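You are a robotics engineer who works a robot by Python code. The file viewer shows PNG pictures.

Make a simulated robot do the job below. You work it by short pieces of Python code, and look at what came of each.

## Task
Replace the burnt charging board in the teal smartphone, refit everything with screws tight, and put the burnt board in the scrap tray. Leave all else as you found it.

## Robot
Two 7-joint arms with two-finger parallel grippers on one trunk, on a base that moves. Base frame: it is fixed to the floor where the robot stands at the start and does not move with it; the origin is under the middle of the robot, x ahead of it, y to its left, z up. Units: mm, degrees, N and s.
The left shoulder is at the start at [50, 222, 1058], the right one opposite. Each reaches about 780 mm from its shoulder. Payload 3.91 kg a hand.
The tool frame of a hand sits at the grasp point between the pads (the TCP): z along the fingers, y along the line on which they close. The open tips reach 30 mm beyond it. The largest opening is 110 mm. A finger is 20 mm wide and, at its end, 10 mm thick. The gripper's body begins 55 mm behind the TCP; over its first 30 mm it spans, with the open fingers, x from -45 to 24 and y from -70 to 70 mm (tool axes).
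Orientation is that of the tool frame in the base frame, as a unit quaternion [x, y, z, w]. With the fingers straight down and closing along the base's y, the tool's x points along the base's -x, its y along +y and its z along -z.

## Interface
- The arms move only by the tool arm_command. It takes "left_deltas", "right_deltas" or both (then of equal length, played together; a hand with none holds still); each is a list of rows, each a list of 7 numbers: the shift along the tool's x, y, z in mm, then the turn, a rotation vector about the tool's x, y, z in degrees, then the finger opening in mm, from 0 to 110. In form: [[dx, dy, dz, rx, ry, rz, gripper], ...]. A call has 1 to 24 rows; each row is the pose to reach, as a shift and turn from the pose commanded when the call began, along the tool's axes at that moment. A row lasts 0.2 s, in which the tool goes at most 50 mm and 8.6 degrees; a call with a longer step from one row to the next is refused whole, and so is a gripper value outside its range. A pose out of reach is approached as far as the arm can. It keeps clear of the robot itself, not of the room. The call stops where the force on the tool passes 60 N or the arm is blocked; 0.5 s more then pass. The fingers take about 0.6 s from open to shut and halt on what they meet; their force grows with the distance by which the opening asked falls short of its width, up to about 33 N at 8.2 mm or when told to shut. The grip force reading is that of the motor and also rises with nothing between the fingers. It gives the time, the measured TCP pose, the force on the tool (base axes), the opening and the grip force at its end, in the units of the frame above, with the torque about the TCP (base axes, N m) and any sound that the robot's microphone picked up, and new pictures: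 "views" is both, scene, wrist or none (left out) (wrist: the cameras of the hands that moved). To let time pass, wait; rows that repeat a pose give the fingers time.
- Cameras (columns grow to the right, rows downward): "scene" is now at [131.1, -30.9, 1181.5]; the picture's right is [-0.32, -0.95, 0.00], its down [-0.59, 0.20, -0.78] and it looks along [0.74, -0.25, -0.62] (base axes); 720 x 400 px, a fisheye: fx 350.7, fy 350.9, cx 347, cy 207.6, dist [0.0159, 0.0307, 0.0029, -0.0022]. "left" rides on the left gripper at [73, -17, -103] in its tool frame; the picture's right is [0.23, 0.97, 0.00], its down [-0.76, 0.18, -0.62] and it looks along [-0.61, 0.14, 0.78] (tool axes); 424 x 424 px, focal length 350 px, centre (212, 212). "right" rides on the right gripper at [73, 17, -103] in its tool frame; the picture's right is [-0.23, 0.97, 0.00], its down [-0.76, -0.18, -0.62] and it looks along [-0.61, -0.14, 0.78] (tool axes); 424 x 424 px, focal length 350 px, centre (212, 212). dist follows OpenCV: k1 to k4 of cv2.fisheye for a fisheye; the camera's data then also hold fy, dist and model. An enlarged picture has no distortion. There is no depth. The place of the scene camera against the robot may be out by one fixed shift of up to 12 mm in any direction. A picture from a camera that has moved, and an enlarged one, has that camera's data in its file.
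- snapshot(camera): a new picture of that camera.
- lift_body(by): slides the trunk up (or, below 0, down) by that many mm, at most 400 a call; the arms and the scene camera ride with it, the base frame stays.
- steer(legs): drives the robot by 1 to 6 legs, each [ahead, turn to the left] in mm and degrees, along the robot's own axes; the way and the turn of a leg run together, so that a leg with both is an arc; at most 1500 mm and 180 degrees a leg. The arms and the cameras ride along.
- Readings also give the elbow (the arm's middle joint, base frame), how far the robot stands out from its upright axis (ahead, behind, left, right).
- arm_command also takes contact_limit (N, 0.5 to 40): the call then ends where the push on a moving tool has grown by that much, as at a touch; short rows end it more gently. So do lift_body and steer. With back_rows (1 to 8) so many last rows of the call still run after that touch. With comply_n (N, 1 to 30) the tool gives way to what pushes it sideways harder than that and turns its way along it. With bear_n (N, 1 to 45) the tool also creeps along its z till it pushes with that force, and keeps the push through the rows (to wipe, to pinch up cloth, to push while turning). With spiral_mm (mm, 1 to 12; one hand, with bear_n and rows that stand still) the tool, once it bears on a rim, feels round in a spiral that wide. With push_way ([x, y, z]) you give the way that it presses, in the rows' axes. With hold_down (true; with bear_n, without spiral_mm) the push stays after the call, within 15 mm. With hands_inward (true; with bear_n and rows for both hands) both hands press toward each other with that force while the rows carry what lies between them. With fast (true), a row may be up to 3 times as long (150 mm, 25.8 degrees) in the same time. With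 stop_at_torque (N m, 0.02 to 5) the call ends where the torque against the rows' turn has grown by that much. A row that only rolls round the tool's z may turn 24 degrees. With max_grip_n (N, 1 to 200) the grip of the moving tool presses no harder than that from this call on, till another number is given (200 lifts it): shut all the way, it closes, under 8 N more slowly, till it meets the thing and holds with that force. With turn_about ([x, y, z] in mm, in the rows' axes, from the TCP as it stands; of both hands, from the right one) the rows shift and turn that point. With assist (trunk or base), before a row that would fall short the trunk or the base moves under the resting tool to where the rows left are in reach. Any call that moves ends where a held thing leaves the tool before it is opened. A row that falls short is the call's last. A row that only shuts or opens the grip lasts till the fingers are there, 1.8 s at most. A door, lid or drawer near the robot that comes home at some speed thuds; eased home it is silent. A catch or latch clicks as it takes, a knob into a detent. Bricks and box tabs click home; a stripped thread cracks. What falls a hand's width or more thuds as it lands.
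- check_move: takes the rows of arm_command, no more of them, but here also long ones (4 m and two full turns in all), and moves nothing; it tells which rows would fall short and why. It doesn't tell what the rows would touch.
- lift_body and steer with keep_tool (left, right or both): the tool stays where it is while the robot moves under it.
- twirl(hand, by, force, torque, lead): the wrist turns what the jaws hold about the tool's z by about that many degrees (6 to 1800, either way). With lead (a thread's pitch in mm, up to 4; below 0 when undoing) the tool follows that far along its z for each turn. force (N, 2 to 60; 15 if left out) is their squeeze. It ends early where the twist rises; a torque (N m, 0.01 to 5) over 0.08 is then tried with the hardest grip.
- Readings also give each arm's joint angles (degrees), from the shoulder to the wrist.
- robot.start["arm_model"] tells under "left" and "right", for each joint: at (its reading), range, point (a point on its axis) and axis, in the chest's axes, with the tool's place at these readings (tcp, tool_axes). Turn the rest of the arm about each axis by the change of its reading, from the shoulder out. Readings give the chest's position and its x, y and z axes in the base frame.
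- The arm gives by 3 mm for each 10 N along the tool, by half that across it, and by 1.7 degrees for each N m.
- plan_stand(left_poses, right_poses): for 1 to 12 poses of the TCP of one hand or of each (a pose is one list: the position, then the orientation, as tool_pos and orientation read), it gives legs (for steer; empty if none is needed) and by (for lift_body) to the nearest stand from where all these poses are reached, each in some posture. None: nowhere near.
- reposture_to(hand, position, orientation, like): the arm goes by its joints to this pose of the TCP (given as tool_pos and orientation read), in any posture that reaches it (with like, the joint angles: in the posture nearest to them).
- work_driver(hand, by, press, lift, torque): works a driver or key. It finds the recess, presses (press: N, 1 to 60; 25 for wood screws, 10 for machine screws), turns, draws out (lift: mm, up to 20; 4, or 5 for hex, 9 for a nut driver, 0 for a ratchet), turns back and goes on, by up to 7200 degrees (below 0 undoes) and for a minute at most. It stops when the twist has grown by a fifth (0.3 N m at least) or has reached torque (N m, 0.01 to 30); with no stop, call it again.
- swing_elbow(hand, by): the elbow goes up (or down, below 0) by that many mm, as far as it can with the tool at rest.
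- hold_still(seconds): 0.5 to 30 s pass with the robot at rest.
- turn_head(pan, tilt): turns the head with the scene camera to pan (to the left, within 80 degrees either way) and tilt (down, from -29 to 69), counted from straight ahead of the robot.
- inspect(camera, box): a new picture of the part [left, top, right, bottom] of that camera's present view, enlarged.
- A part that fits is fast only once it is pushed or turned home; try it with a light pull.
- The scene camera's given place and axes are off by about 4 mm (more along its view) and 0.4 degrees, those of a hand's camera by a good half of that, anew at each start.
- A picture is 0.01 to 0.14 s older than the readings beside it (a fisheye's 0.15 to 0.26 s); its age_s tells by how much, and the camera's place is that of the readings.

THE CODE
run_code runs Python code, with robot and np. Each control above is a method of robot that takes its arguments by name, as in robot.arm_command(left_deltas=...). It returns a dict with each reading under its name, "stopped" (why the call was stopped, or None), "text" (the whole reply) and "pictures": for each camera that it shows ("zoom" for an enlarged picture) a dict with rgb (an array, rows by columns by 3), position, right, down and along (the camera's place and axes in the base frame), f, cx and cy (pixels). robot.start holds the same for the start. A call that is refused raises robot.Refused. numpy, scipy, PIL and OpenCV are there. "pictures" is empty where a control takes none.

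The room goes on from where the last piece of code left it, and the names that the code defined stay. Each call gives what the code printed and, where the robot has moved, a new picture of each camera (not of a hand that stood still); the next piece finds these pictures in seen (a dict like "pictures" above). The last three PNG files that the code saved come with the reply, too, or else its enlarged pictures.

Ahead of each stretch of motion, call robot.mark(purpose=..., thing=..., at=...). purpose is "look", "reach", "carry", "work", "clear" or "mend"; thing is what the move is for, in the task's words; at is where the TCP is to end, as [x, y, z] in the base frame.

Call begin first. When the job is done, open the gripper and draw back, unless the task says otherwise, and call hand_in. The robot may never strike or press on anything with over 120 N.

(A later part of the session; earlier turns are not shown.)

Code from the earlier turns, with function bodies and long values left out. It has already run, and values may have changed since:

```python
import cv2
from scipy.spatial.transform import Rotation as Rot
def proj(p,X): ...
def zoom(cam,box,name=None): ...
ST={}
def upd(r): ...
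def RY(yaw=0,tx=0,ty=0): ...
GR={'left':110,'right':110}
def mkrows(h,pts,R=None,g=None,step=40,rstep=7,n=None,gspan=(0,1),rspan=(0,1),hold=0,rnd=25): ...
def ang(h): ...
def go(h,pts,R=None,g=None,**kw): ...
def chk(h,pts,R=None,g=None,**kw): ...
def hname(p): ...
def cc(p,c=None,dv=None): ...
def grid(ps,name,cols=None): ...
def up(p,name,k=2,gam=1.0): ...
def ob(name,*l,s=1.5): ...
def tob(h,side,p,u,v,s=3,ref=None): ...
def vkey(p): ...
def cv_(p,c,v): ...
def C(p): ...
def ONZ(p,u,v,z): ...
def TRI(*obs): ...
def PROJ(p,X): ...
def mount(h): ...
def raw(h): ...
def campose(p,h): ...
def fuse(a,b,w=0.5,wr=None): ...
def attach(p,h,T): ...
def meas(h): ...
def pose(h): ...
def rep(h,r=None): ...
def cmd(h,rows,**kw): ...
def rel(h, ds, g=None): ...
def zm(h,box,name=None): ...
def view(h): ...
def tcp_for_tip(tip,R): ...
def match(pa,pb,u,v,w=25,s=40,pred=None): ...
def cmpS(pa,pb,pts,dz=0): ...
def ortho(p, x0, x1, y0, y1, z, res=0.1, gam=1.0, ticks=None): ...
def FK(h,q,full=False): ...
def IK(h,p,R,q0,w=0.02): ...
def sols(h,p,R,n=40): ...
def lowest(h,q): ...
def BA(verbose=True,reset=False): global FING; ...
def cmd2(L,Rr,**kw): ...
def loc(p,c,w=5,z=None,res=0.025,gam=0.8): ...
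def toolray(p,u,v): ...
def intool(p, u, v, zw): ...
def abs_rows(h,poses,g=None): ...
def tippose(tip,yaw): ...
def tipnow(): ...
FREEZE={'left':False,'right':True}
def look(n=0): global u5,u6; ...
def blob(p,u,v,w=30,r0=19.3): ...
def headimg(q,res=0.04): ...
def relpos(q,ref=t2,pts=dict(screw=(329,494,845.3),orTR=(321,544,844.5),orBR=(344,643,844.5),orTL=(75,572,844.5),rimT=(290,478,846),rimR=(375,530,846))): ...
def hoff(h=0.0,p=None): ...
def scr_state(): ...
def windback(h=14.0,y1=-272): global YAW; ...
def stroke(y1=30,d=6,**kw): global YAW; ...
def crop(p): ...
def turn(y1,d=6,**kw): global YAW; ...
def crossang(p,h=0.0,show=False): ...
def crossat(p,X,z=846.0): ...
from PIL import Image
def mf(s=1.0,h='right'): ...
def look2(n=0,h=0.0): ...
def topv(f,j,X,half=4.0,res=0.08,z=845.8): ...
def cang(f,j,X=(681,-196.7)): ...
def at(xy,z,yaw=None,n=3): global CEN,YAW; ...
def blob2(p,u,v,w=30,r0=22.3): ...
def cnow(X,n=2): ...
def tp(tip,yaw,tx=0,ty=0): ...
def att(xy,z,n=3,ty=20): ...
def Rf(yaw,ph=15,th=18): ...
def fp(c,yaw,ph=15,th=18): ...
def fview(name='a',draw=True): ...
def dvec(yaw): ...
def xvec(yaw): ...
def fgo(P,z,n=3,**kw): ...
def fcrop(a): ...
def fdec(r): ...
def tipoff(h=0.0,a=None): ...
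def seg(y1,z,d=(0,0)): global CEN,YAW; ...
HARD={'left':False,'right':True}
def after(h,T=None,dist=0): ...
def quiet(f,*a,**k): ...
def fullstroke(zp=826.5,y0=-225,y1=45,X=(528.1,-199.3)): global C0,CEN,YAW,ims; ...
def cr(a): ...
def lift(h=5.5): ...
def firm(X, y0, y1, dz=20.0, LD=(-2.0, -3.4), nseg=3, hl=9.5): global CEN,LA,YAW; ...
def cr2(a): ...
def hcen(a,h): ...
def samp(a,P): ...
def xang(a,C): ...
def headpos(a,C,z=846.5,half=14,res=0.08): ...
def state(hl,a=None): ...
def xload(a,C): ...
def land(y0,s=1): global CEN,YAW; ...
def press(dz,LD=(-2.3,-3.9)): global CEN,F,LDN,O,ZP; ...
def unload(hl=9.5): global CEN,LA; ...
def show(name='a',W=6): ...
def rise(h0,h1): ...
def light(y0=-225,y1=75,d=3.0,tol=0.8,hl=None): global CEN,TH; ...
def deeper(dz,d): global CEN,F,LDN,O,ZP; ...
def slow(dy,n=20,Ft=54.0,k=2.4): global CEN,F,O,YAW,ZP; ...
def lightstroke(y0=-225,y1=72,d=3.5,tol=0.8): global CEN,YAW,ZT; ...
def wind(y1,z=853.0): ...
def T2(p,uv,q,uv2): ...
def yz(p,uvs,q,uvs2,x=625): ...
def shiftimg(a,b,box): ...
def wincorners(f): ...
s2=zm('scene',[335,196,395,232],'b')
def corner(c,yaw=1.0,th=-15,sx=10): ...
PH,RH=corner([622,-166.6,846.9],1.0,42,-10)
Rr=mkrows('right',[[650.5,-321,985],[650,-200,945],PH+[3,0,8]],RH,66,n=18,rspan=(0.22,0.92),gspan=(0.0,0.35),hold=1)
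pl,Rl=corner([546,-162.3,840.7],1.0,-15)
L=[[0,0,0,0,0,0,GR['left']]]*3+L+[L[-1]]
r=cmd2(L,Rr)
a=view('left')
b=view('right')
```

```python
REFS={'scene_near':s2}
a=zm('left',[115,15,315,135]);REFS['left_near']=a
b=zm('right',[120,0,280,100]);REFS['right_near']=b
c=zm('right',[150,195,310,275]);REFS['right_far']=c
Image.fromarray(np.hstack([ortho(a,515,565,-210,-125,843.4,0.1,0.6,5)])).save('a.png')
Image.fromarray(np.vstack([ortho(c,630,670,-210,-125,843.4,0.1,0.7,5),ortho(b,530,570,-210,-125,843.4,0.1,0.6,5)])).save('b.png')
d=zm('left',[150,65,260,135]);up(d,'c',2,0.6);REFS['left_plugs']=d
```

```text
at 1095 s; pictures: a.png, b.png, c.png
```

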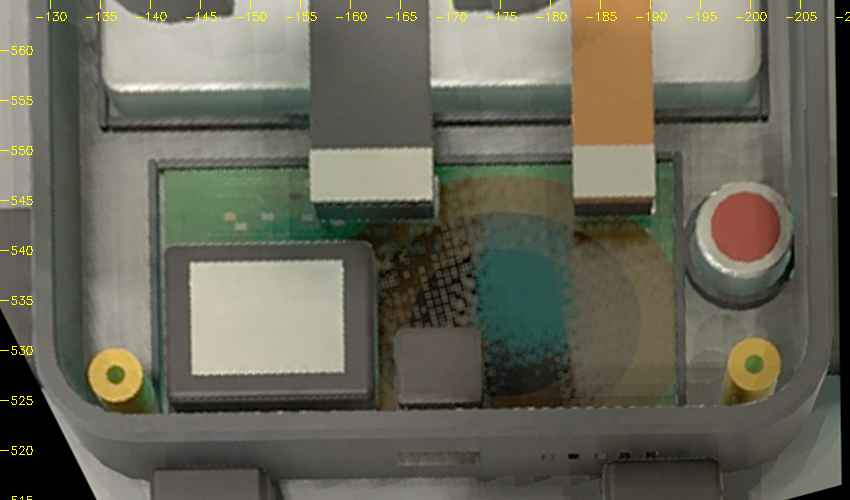

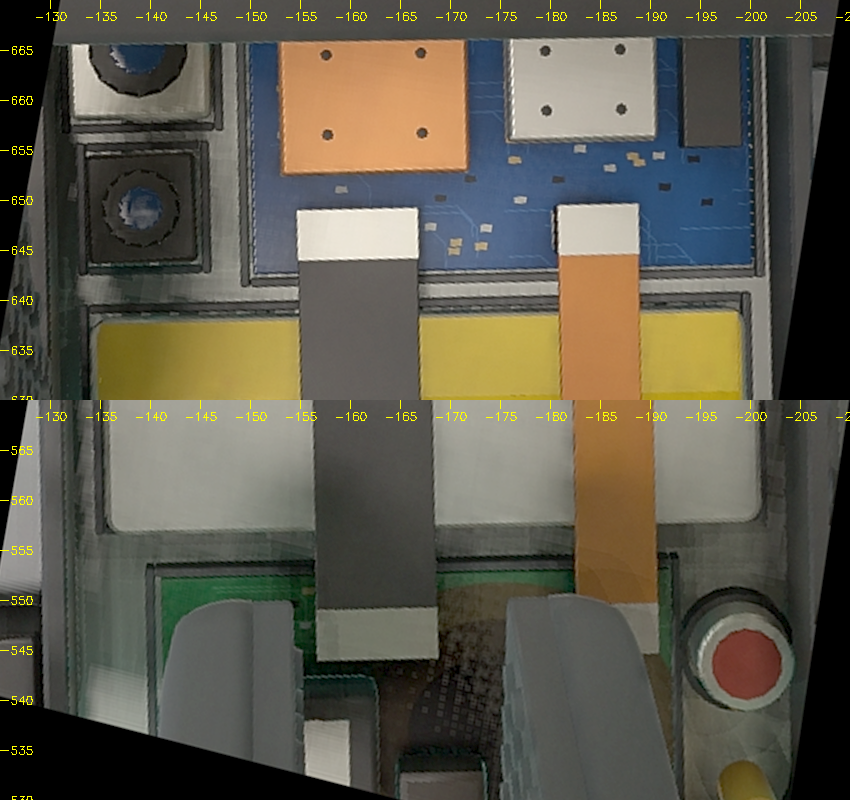

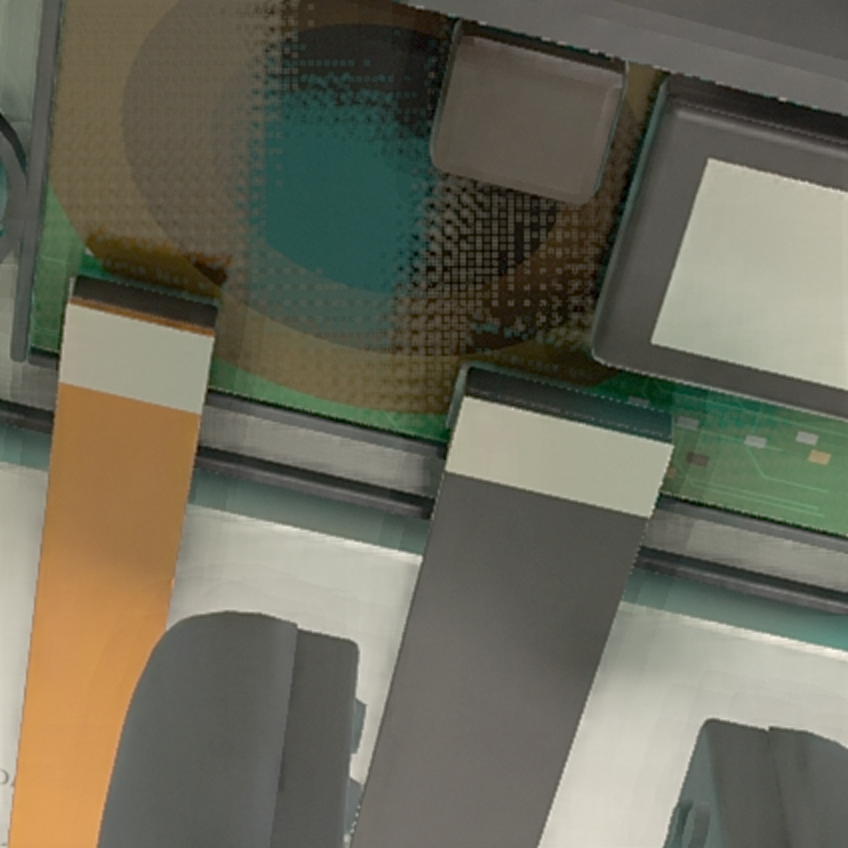

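```python
robot.mark(purpose='work',thing='teal smartphone (hold it down)',at=[634.6,-167.2,876])
FREEZE['right']=True;HARD['right']=True;FREEZE['left']=True;HARD['left']=True
Rr=abs_rows('right',[(np.array([x,y,z]),RH) for x,y,z in ((636.3,-167,881),(635.6,-167.2,877.5),(635.3,-167.3,875),(635,-167.6,872),(634.6,-168,869),(634.3,-168.4,867),(634.3,-168.4,867))])
pl,Rl=corner([544.8,-162.2,840.7],1.0,-15)
p0=pose('left')[0]
L=abs_rows('left',[(p0+(pl+[0,0,5]-p0)*k,Rl) for k in (0.1,0.35,0.65,0.9,1,1,1)])
r=cmd2(L,Rr)
def plugview(z=843.4,x0=530,x1=570,y0=-200,y1=-140,name='a'):
    a=zm('left',[160,80,280,170]);b=zm('right',[130,0,270,80])
    Image.fromarray(np.vstack([ortho(a,x0,x1,y0,y1,z,0.08,0.6,5),ortho(b,x0,x1,y0,y1,z,0.08,0.6,5)])).save(name+'.png');return a,b
a,b=plugview();up(a,'b',2,0.6)
```

```text
left read [ 544.9 -161.9  877.4] [  1.05  -0.09 -14.82] F [0.9, -0.5, 0.7] T [-0.01, 0.02, -0.02] gap 16.8 gf 0.1 t 1096.5 stopped: None
right read [ 634.9 -166.4  876. ] [ 0.67 -0.5  42.2 ] F [1.4, -0.8, 18.5] T [-0.7, 0.18, 0.05] gap 66.0 gf 0.1 t 1096.5 stopped: None
at 1097 s; pictures: scene, right, left, a.png, b.png
```

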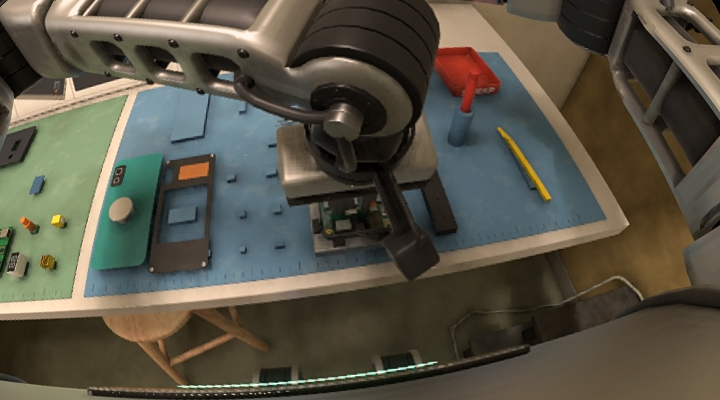

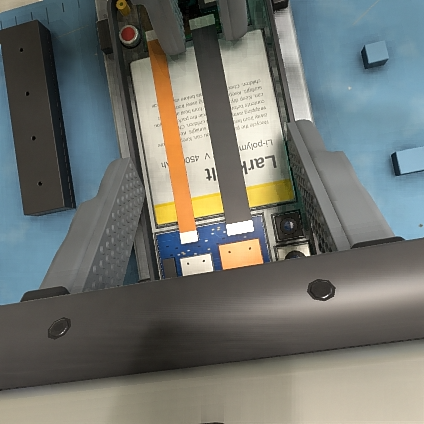

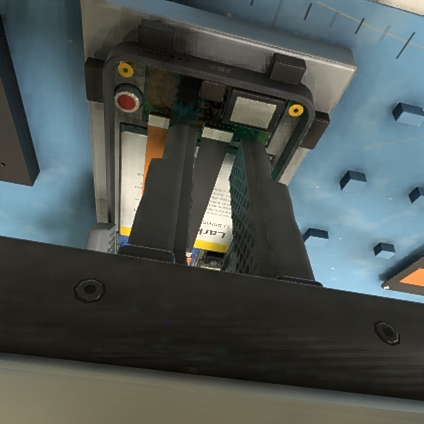

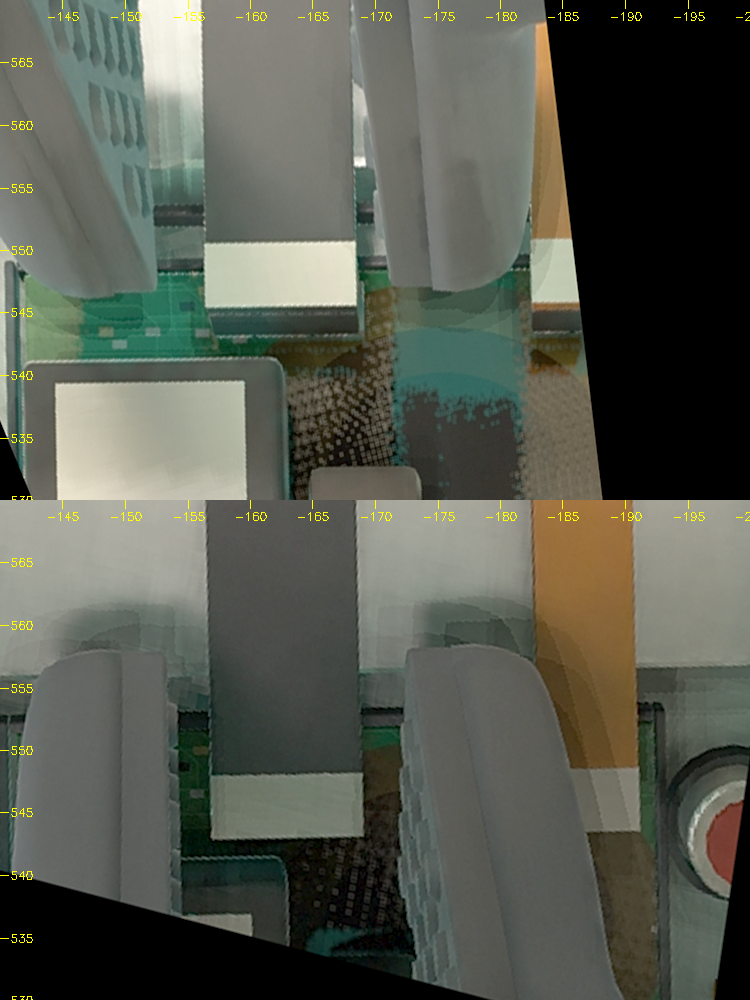

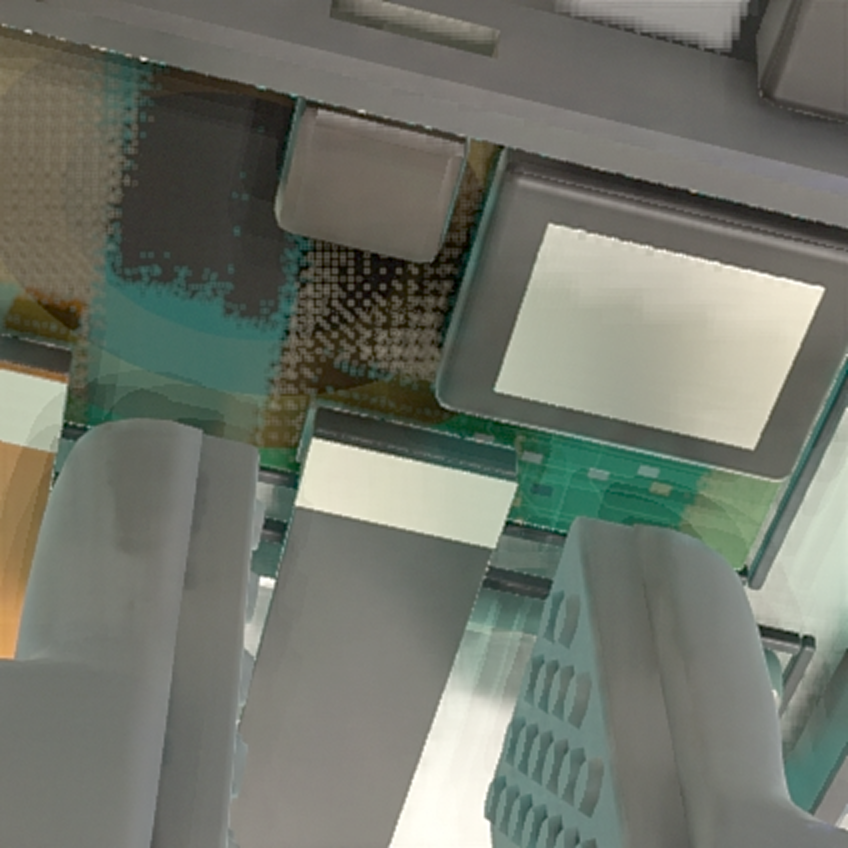

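```python
p,R=pose('right');c=p+R.apply([-10,0,30])
R2=Rot.from_euler('x',-1.4,degrees=True)*R
p2=c-R2.apply([-10,0,30])+[0,0,-1.0]
r=cmd('right',abs_rows('right',[(p2,R2)]*3))
robot.mark(purpose='reach',thing='wide flex cable',at=[547,-162.4,872.3])
p,R=pose('left')
rows=rel('left',[[0.3,-0.2,-2],[0.3,-0.2,-3.5],[0.3,-0.2,-4.5],[0.3,-0.2,-5.2],[0.3,-0.2,-5.9],[0.3,-0.2,-6.6],[0.3,-0.2,-7.3],[0.3,-0.2,-8]])
r=cmd('left',rows,contact_limit=2.5)
p,R=pose('left');print('corner',p+R.apply([10,0,30]))
a,b=plugview();up(a,'b',2,0.6)
```

```text
right read [ 634.9 -166.   875.3] [ 0.05 -1.13 42.56] F [0.7, -1.5, 20.1] T [-0.3, 0.26, 0.02] gap 66.0 gf 0.0 t 1097.2 stopped: None
   > left_mean force: [0.27, 0.48, -0.04]
   > right_mean force: [1.06, -2.11, 21.11]
left read [ 546.9 -162.1  872.4] [  1.04   0.02 -14.93] F [-0.2, -0.3, -1.1] T [0.02, 0.0, 0.02] gap 16.8 gf 0.1 t 1099.2 stopped: stopped in row 7 (left hand): the force on the tool changed by as much as was asked; the commanded pose now lies on the row's line, as far along as the tool got
   > stopped in row 7 (left hand): the force on the tool changed by as much as was asked; the commanded pose now lies on the row's line, as far along as the tool got
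   est [ 546.67 -161.85  872.49]
corner [ 544.72 -162.03  840.93]
at 1099 s; pictures: scene, left, a.png, b.png
```

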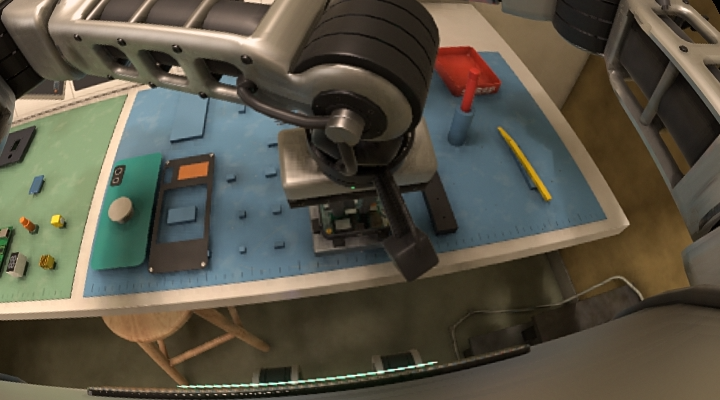

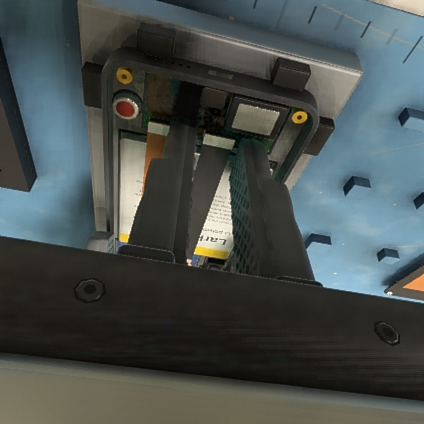

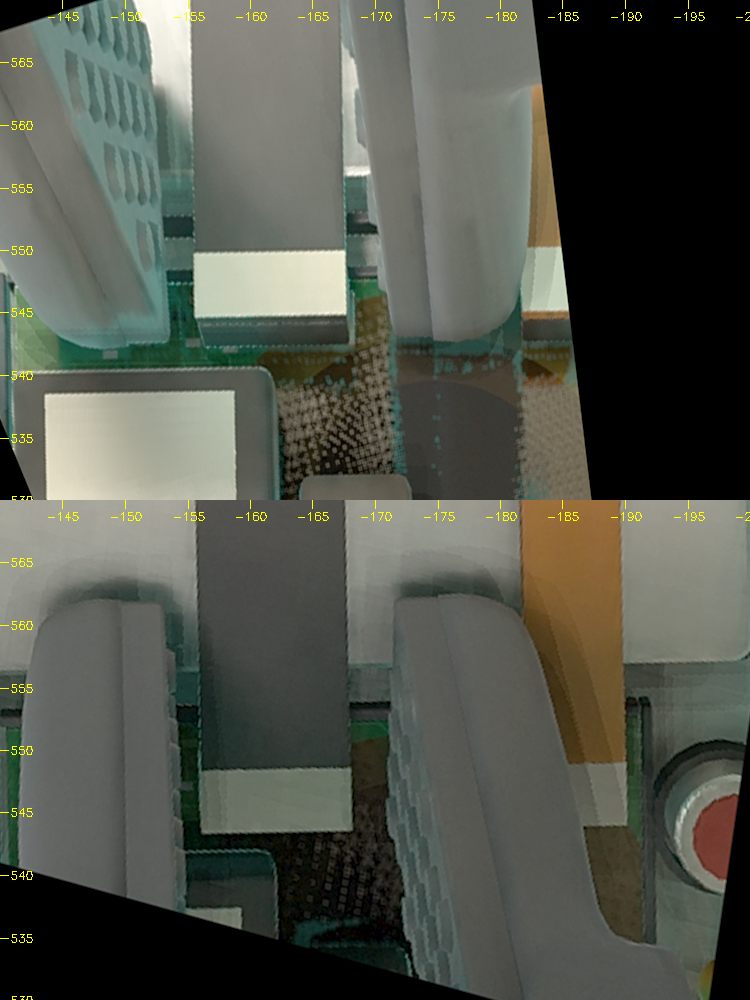

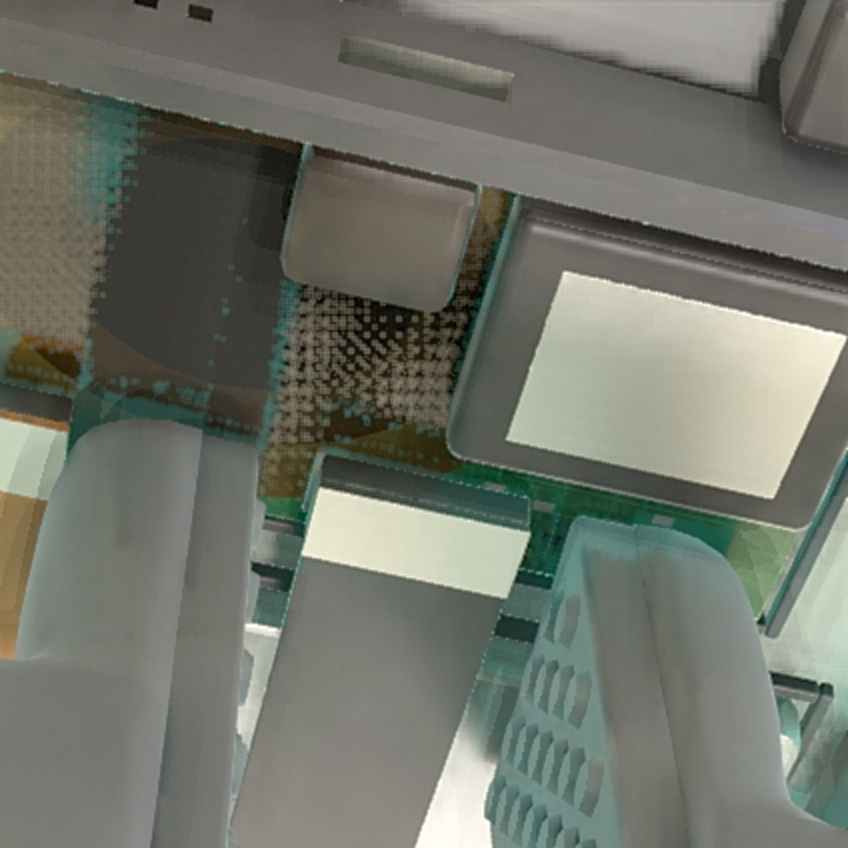

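```python
robot.mark(purpose='work',thing='wide flex cable',at=[547,-161.6,872.5])
r=cmd('left',rel('left',[[0,0.4,0.0]]*6,0),max_grip_n=15)
r=mf(0.5,'left');print(ST['left_finger_gap'],ST['left_gripper_force'])
a,b=plugview();up(a,'b',2,0.6)
```

```text
left read [ 547.  -161.9  872.3] [  1.04   0.02 -14.93] F [0.8, -1.1, -0.4] T [0.03, -0.01, -0.02] gap 11.7 gf 14.3 t 1101.0 stopped: None
   > left_mean force: [0.61, -0.08, 0.38]
   > right_mean force: [-0.4, -0.19, 2.82]
mean [0.25, 0.27, 0.15] [0.1, 0.4, 0.2] [0.02, 0.02, 0.02] [546.9, -161.9, 872.3] None
11.7 13.9
at 1101 s; pictures: scene, left, a.png, b.png
```

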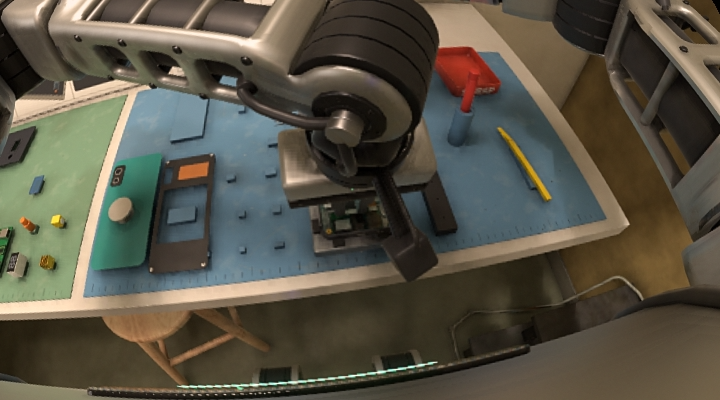

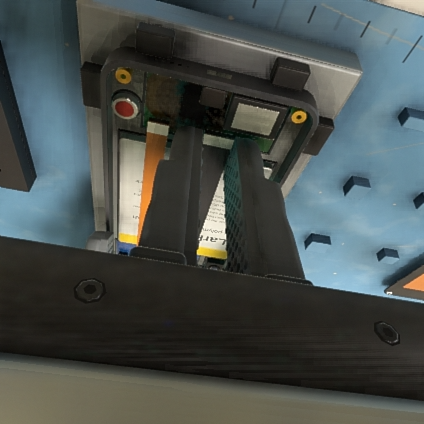

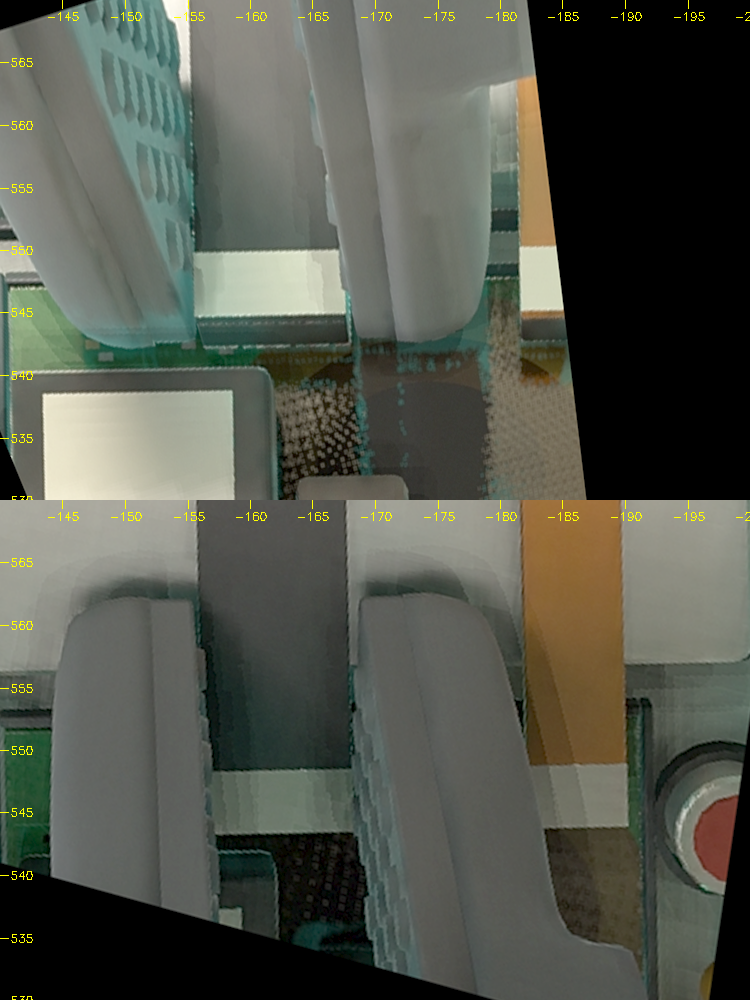

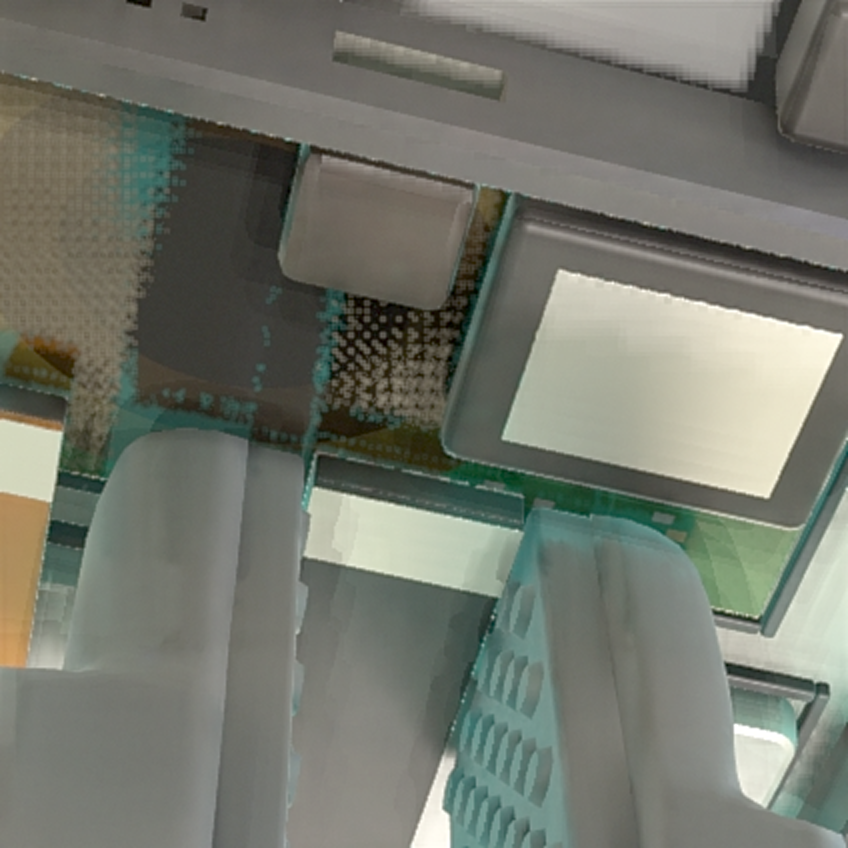

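```python
robot.mark(purpose='work',thing='teal smartphone (hold it down)',at=[634.6,-166.5,876])
after('right');p,R=pose('right')
pw=[float(v) for v in R.inv().apply([0,0,-1])];print(pw)
r=cmd('right',[[0,0,0,0,0,0,GR['right']]]*8,bear_n=22,hold_down=True,push_way=pw)
print(r['text'][:600])
print(ST['left_ft_force'],ST['left_finger_gap'])
```

```text
[-0.6783871302791924, 0.012503777108762881, 0.7345982283054977]
right read [ 636.3 -167.6  874.1] [ 0.05 -1.13 43.33] F [-1.5, -1.2, 21.2] T [-0.21, 0.37, -0.03] gap 66.1 gf 0.1 t 1103.4 stopped: None
   > left_mean force: [1.98, 0.05, -0.14]
   > right_mean force: [-1.06, -1.37, 19.64]
   > right_still pressing with: 22
   est [ 636.33 -167.54  873.89]
clock: 1103.4
left_tool_pos: [546.8, -161.8, 872.3]
left_orientation: [-0.009, 0.991, -0.001, 0.131]
left_ft_force: [1.5, 1.0, 1.2]
left_mean force: [1.98, 0.05, -0.14]
left_torque: [0.0, -0.06, -0.01]
left_finger_gap: 11.7
left_gripper_force: 13.7
left_joint angles: [94.4, 5.5, -93.2, 119.9, -101.2, 91.8, -63.6]
left_elbow: [601.7, 106.0, 1077.4]
right_tool_pos: [636.3, -167.6, 874.1]
right_orientation: [-0.004, 0.929, -0.009, -0.369]
right_ft_force: [-1.5, -1.2, 21.2]
right_mean force: [-1.06, -1.37, 19.64]
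right_still pressing with: 22
right_torque: [-0.21, 0.37, -0.03]
right_finger_gap: 66
[1.5, 1.0, 1.2] 11.7
at 1103 s; pictures: scene
```

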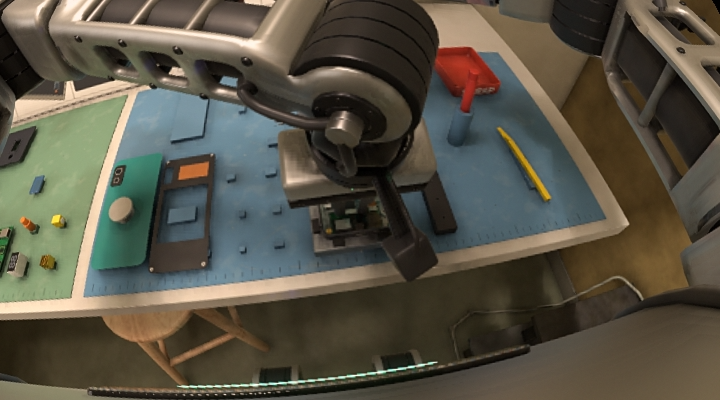

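```python
robot.mark(purpose='work',thing='wide flex cable',at=[547,-161.6,876])
def both(name='a'):
    a=zm('left',[160,80,280,170]);b=zm('right',[130,0,300,260])
    Image.fromarray(np.hstack([cv2.resize((255*(q['rgb']/255.)**0.6).astype(np.uint8),None,fx=1.7,fy=1.7,interpolation=cv2.INTER_CUBIC) for q in (a,b)])).save(name+'.png');return a,b
r=cmd('left',rel('left',[[0,0,0.7],[0,0,1.4],[0,0,2.0],[0,0,2.0],[0,0,2.0]],0))
a,b=both()
```

```text
left read [ 545.5 -161.3  871.8] [  0.92   0.01 -15.06] F [2.4, 0.1, -3.2] T [0.03, -0.06, 0.0] gap 11.7 gf 13.8 t 1104.5 stopped: None
   > left_mean force: [2.02, -0.52, -3.37]
   > right_mean force: [-1.52, -1.08, 21.41]
   > right_still pressing with: 22
   > heard: pop
at 1105 s; pictures: scene, a.png
```

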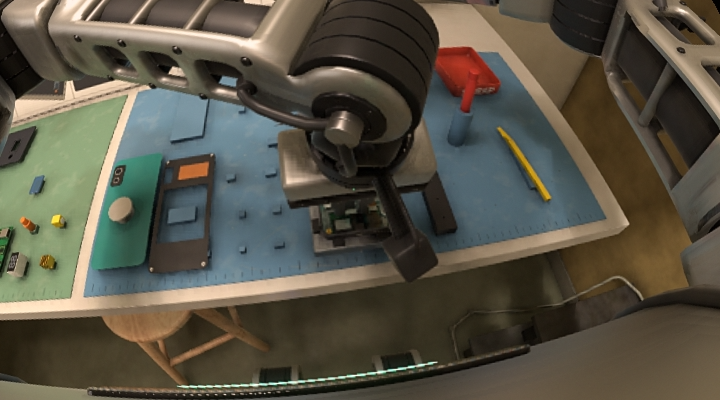

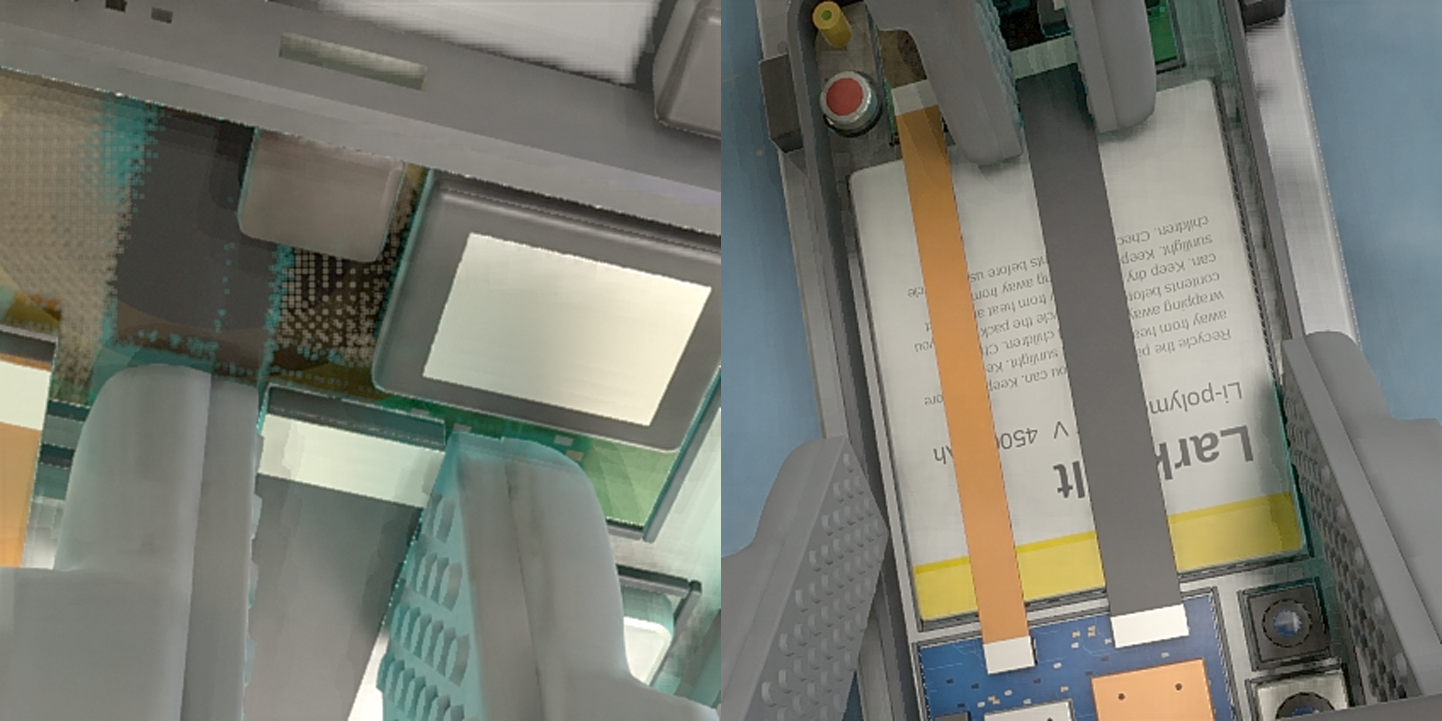

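```python
r=cmd('left',rel('left',[[0.2,0,0.7],[0.4,0,1.4],[0.4,0,1.4],[0.4,0,1.4],[0.4,0,1.4]],0))
a,b=both()
```

```text
left read [ 547.2 -161.2  875.1] [  0.92   0.01 -14.95] F [0.0, -0.5, 0.3] T [-0.02, -0.02, -0.01] gap 11.7 gf 14.1 t 1106.4 stopped: None
   > left_mean force: [0.02, -0.1, 0.13]
   > right_mean force: [-0.56, -1.23, 21.09]
   > right_still pressing with: 22
   > heard: pop, pop
at 1106 s; pictures: scene, a.png
```

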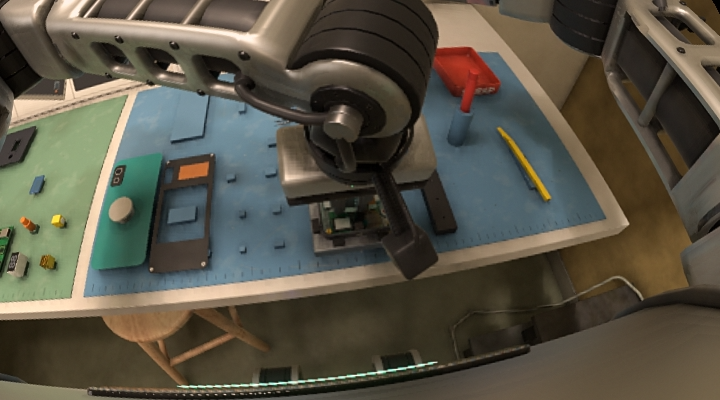

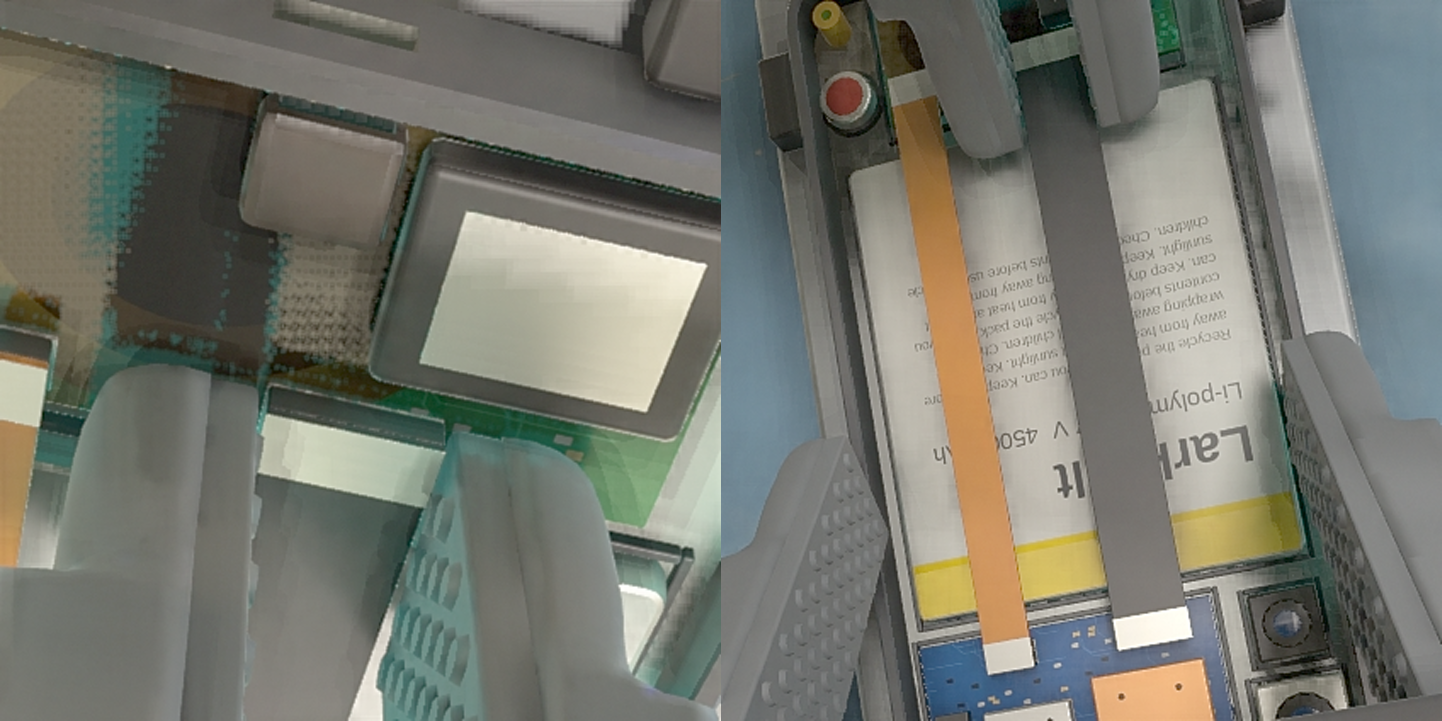

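```python
robot.mark(purpose='mend',thing='wide flex cable',at=[547,-161.5,873.5])
r=cmd('left',rel('left',[[-0.2,0,-1.5],[-0.3,0,-3.0],[-0.3,0,-3.2],[-0.3,0,-3.2],[-0.3,0,-3.2],[-0.3,0,-2.6],[-0.3,0,-2.0],[-0.3,0,-2.0]],[0,0,0,15,15,15,15,15]))
a,b=both()
a,b=plugview(name='b')
```

```text
left read [ 547.5 -161.2  873.5] [  0.92   0.01 -15.06] F [0.1, 0.0, -0.2] T [-0.01, -0.01, 0.01] gap 14.6 gf 0.1 t 1108.2 stopped: None
   > right_still pressing with: 22
at 1108 s; pictures: scene, left, a.png, b.png
```

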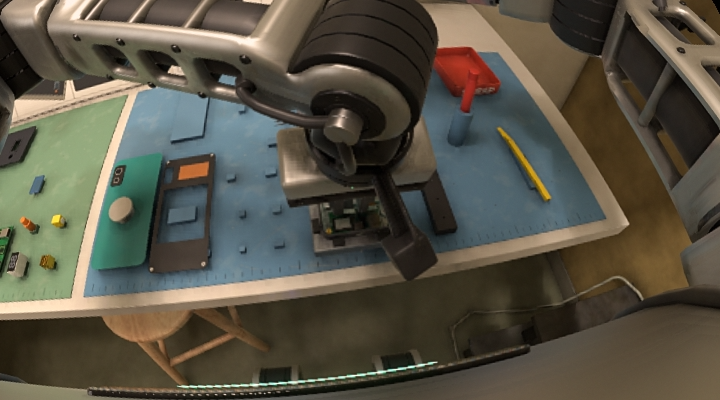

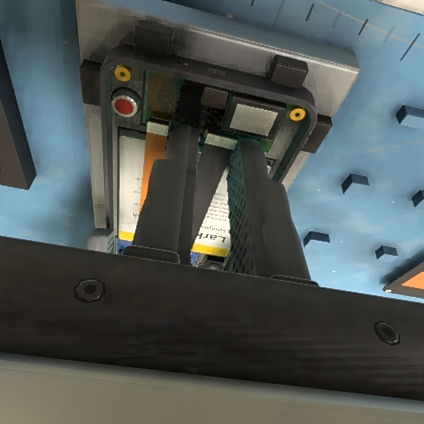

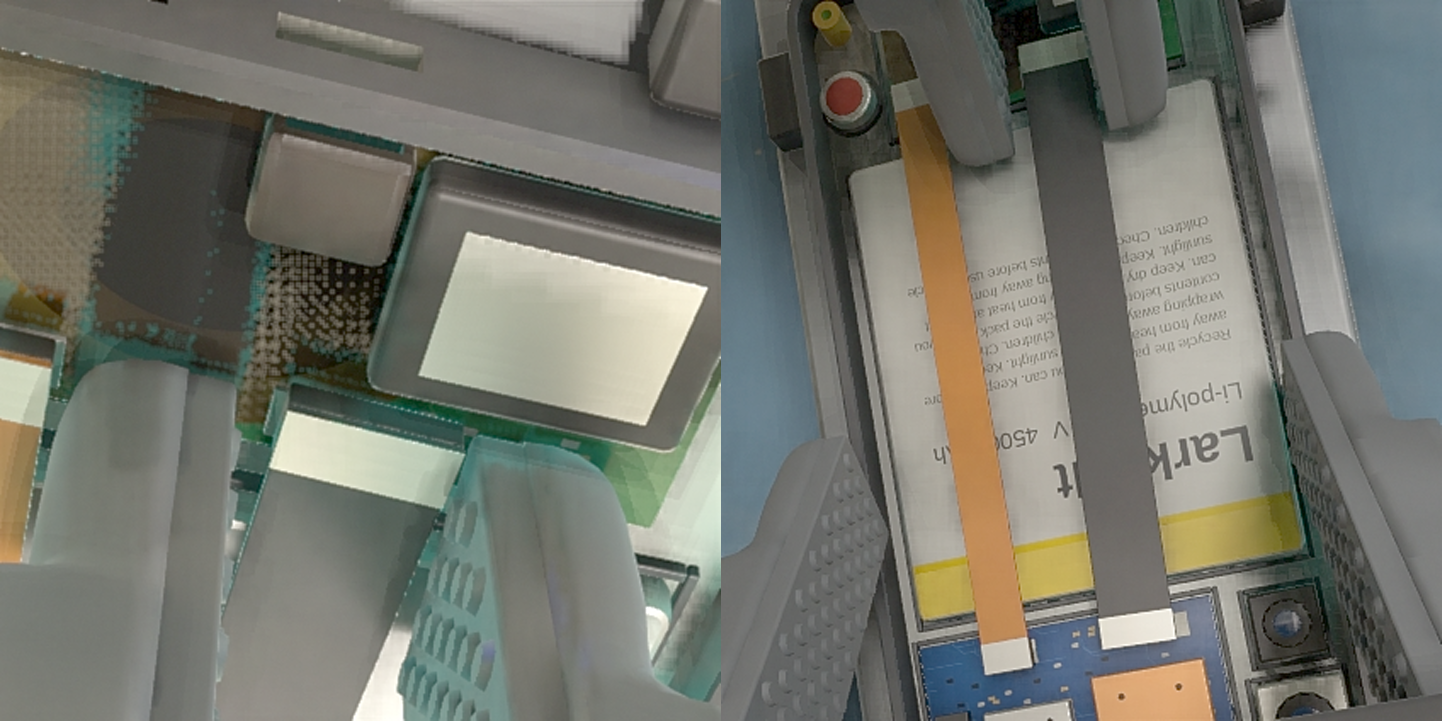

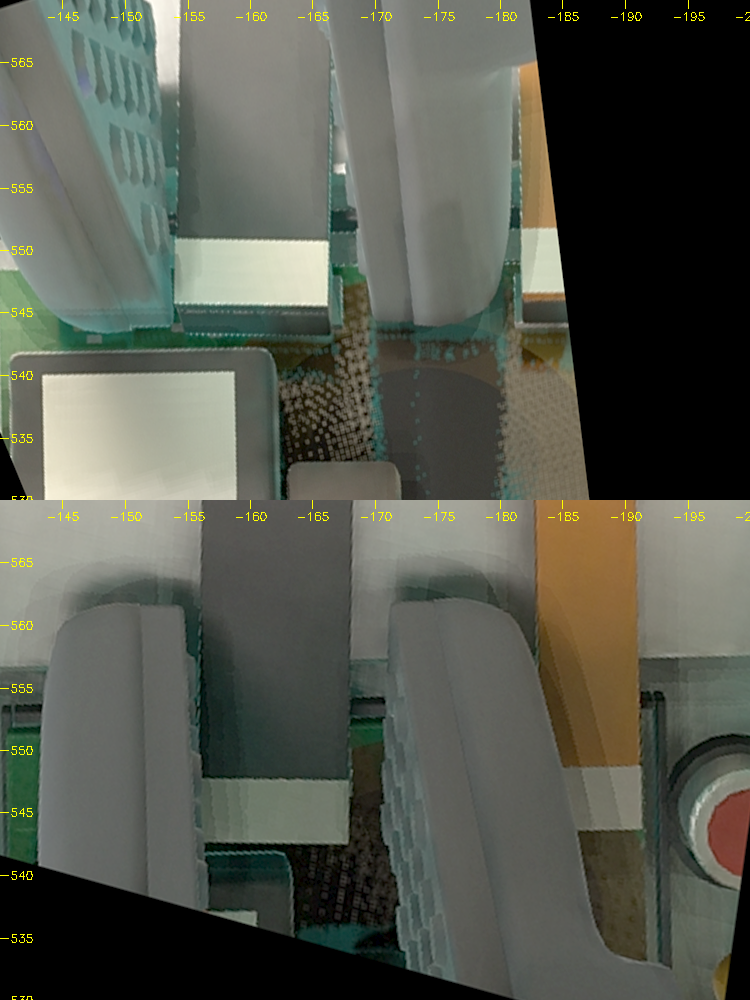

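```python
robot.mark(purpose='carry',thing='wide flex cable',at=[546,-160.5,880])
r=cmd('left',rel('left',[[-0.8,0.6,1.2],[-1.0,0.9,1.4],[-1.0,0.9,1.4],[-1.0,0.9,1.4],[-1.0,0.9,1.4],[-1.0,0.9,1.4],[-1.0,0.9,1.4]],[15,15,0,0,0,0,0]),max_grip_n=10)
a,b=plugview(name='b')
r=cmd('left',rel('left',[[0,0,1],[0,0,2.5],[0,0,4],[0,0,5],[0,0,5]],0))
a,b=both()
```

```text
left read [ 546.  -161.6  874.3] [  1.05  -0.09 -15.17] F [0.5, -1.5, 0.9] T [-0.03, -0.01, -0.03] gap 11.8 gf 12.1 t 1110.2 stopped: None
   > left_mean force: [0.58, -0.25, 0.07]
   > right_mean force: [-0.97, -0.65, 20.92]
   > right_still pressing with: 22
left read [ 545.6 -160.7  880.8] [  0.94  -0.11 -15.29] F [0.5, 0.1, -0.8] T [0.01, 0.0, 0.0] gap 11.8 gf 12.1 t 1111.4 stopped: None
   > right_still pressing with: 22
at 1111 s; pictures: scene, left, b.png, a.png
```

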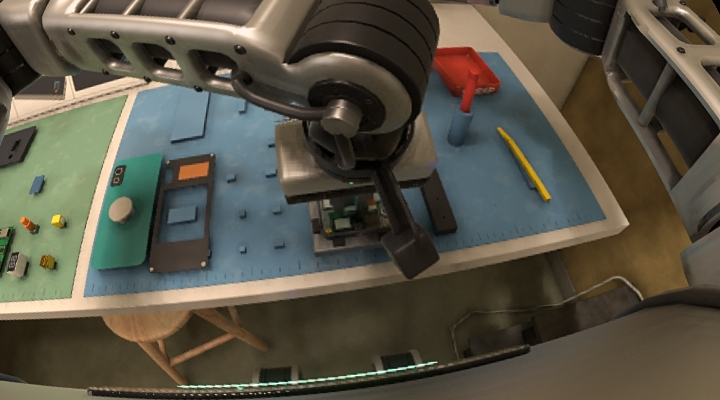

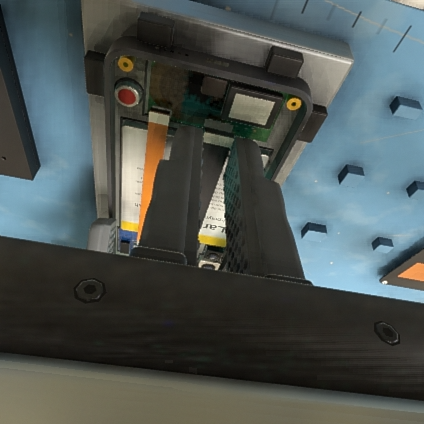

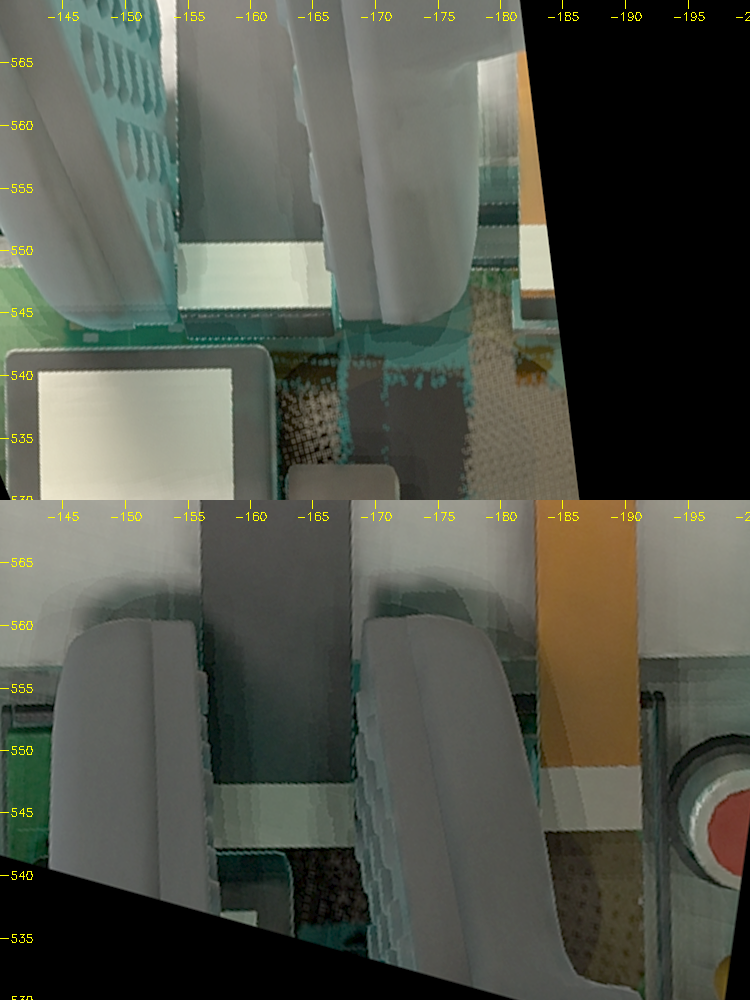

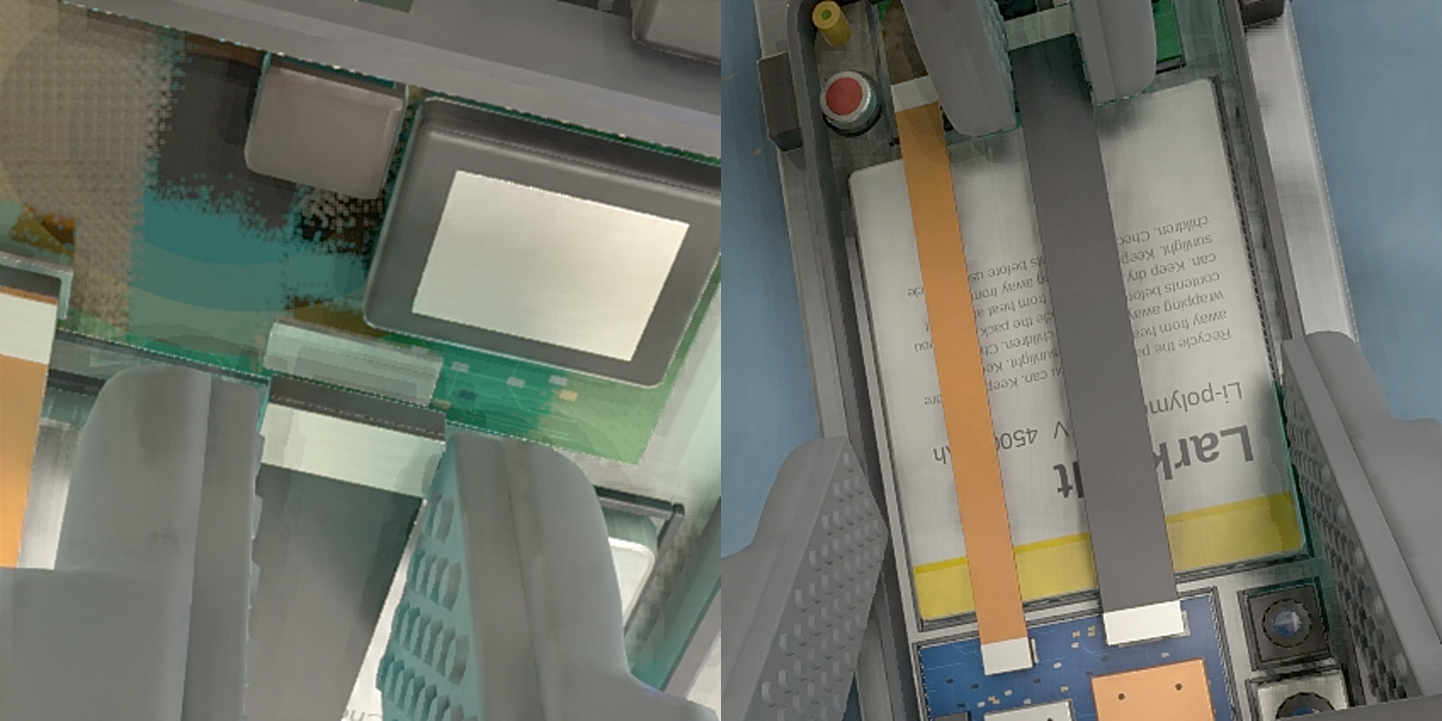

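```python
robot.mark(purpose='carry',thing='wide flex cable',at=[543,-100,856])
FREEZE['right']=False;HARD['right']=False
after('right');pr,_=pose('right')
Rr=mkrows('right',[pr+[10,0,50],[625,-290,965],[592,-330,965]],RY(1),14,n=14,rspan=(0.3,1),gspan=(0.4,1))
pl,Rl=pose('left');print(pl+Rl.apply([10,0,30]))
pt,_=corner([541,-100,829],1.0,-15)
L=[[0,0,0,0,0,0,0]]*8+mkrows('left',[pl+[0,4,12],[pt[0],pt[1],pl[2]+10],pt],Rl,0,n=12,rnd=12,hold=1)
r=cmd2(L,Rr)
a=view('left');up(a,'a',2,0.6)
b=zm('scene',[255,130,345,260],'b')
```

```text
[ 543.82 -160.73  848.73]
left read [544.3 -98.6 859.7] [  0.94  -0.11 -15.18] F [-0.2, 0.0, 0.2] T [0.02, 0.0, 0.0] gap 11.8 gf 12.0 t 1116.4 stopped: None
right read [ 590.  -329.5  955.9] [ 0.92  0.23 -0.34] F [0.8, -0.1, 0.3] T [0.01, 0.0, -0.04] gap 14.2 gf 0.1 t 1116.4 stopped: None
  !! off by [-2.31  0.3  -9.87]
   meas-cmd [-2.31  0.3  -9.87] est [ 589.69 -329.7   955.13] [ 0.9   0.16 -0.4 ]
at 1116 s; pictures: scene, right, left, a.png, b.png
```

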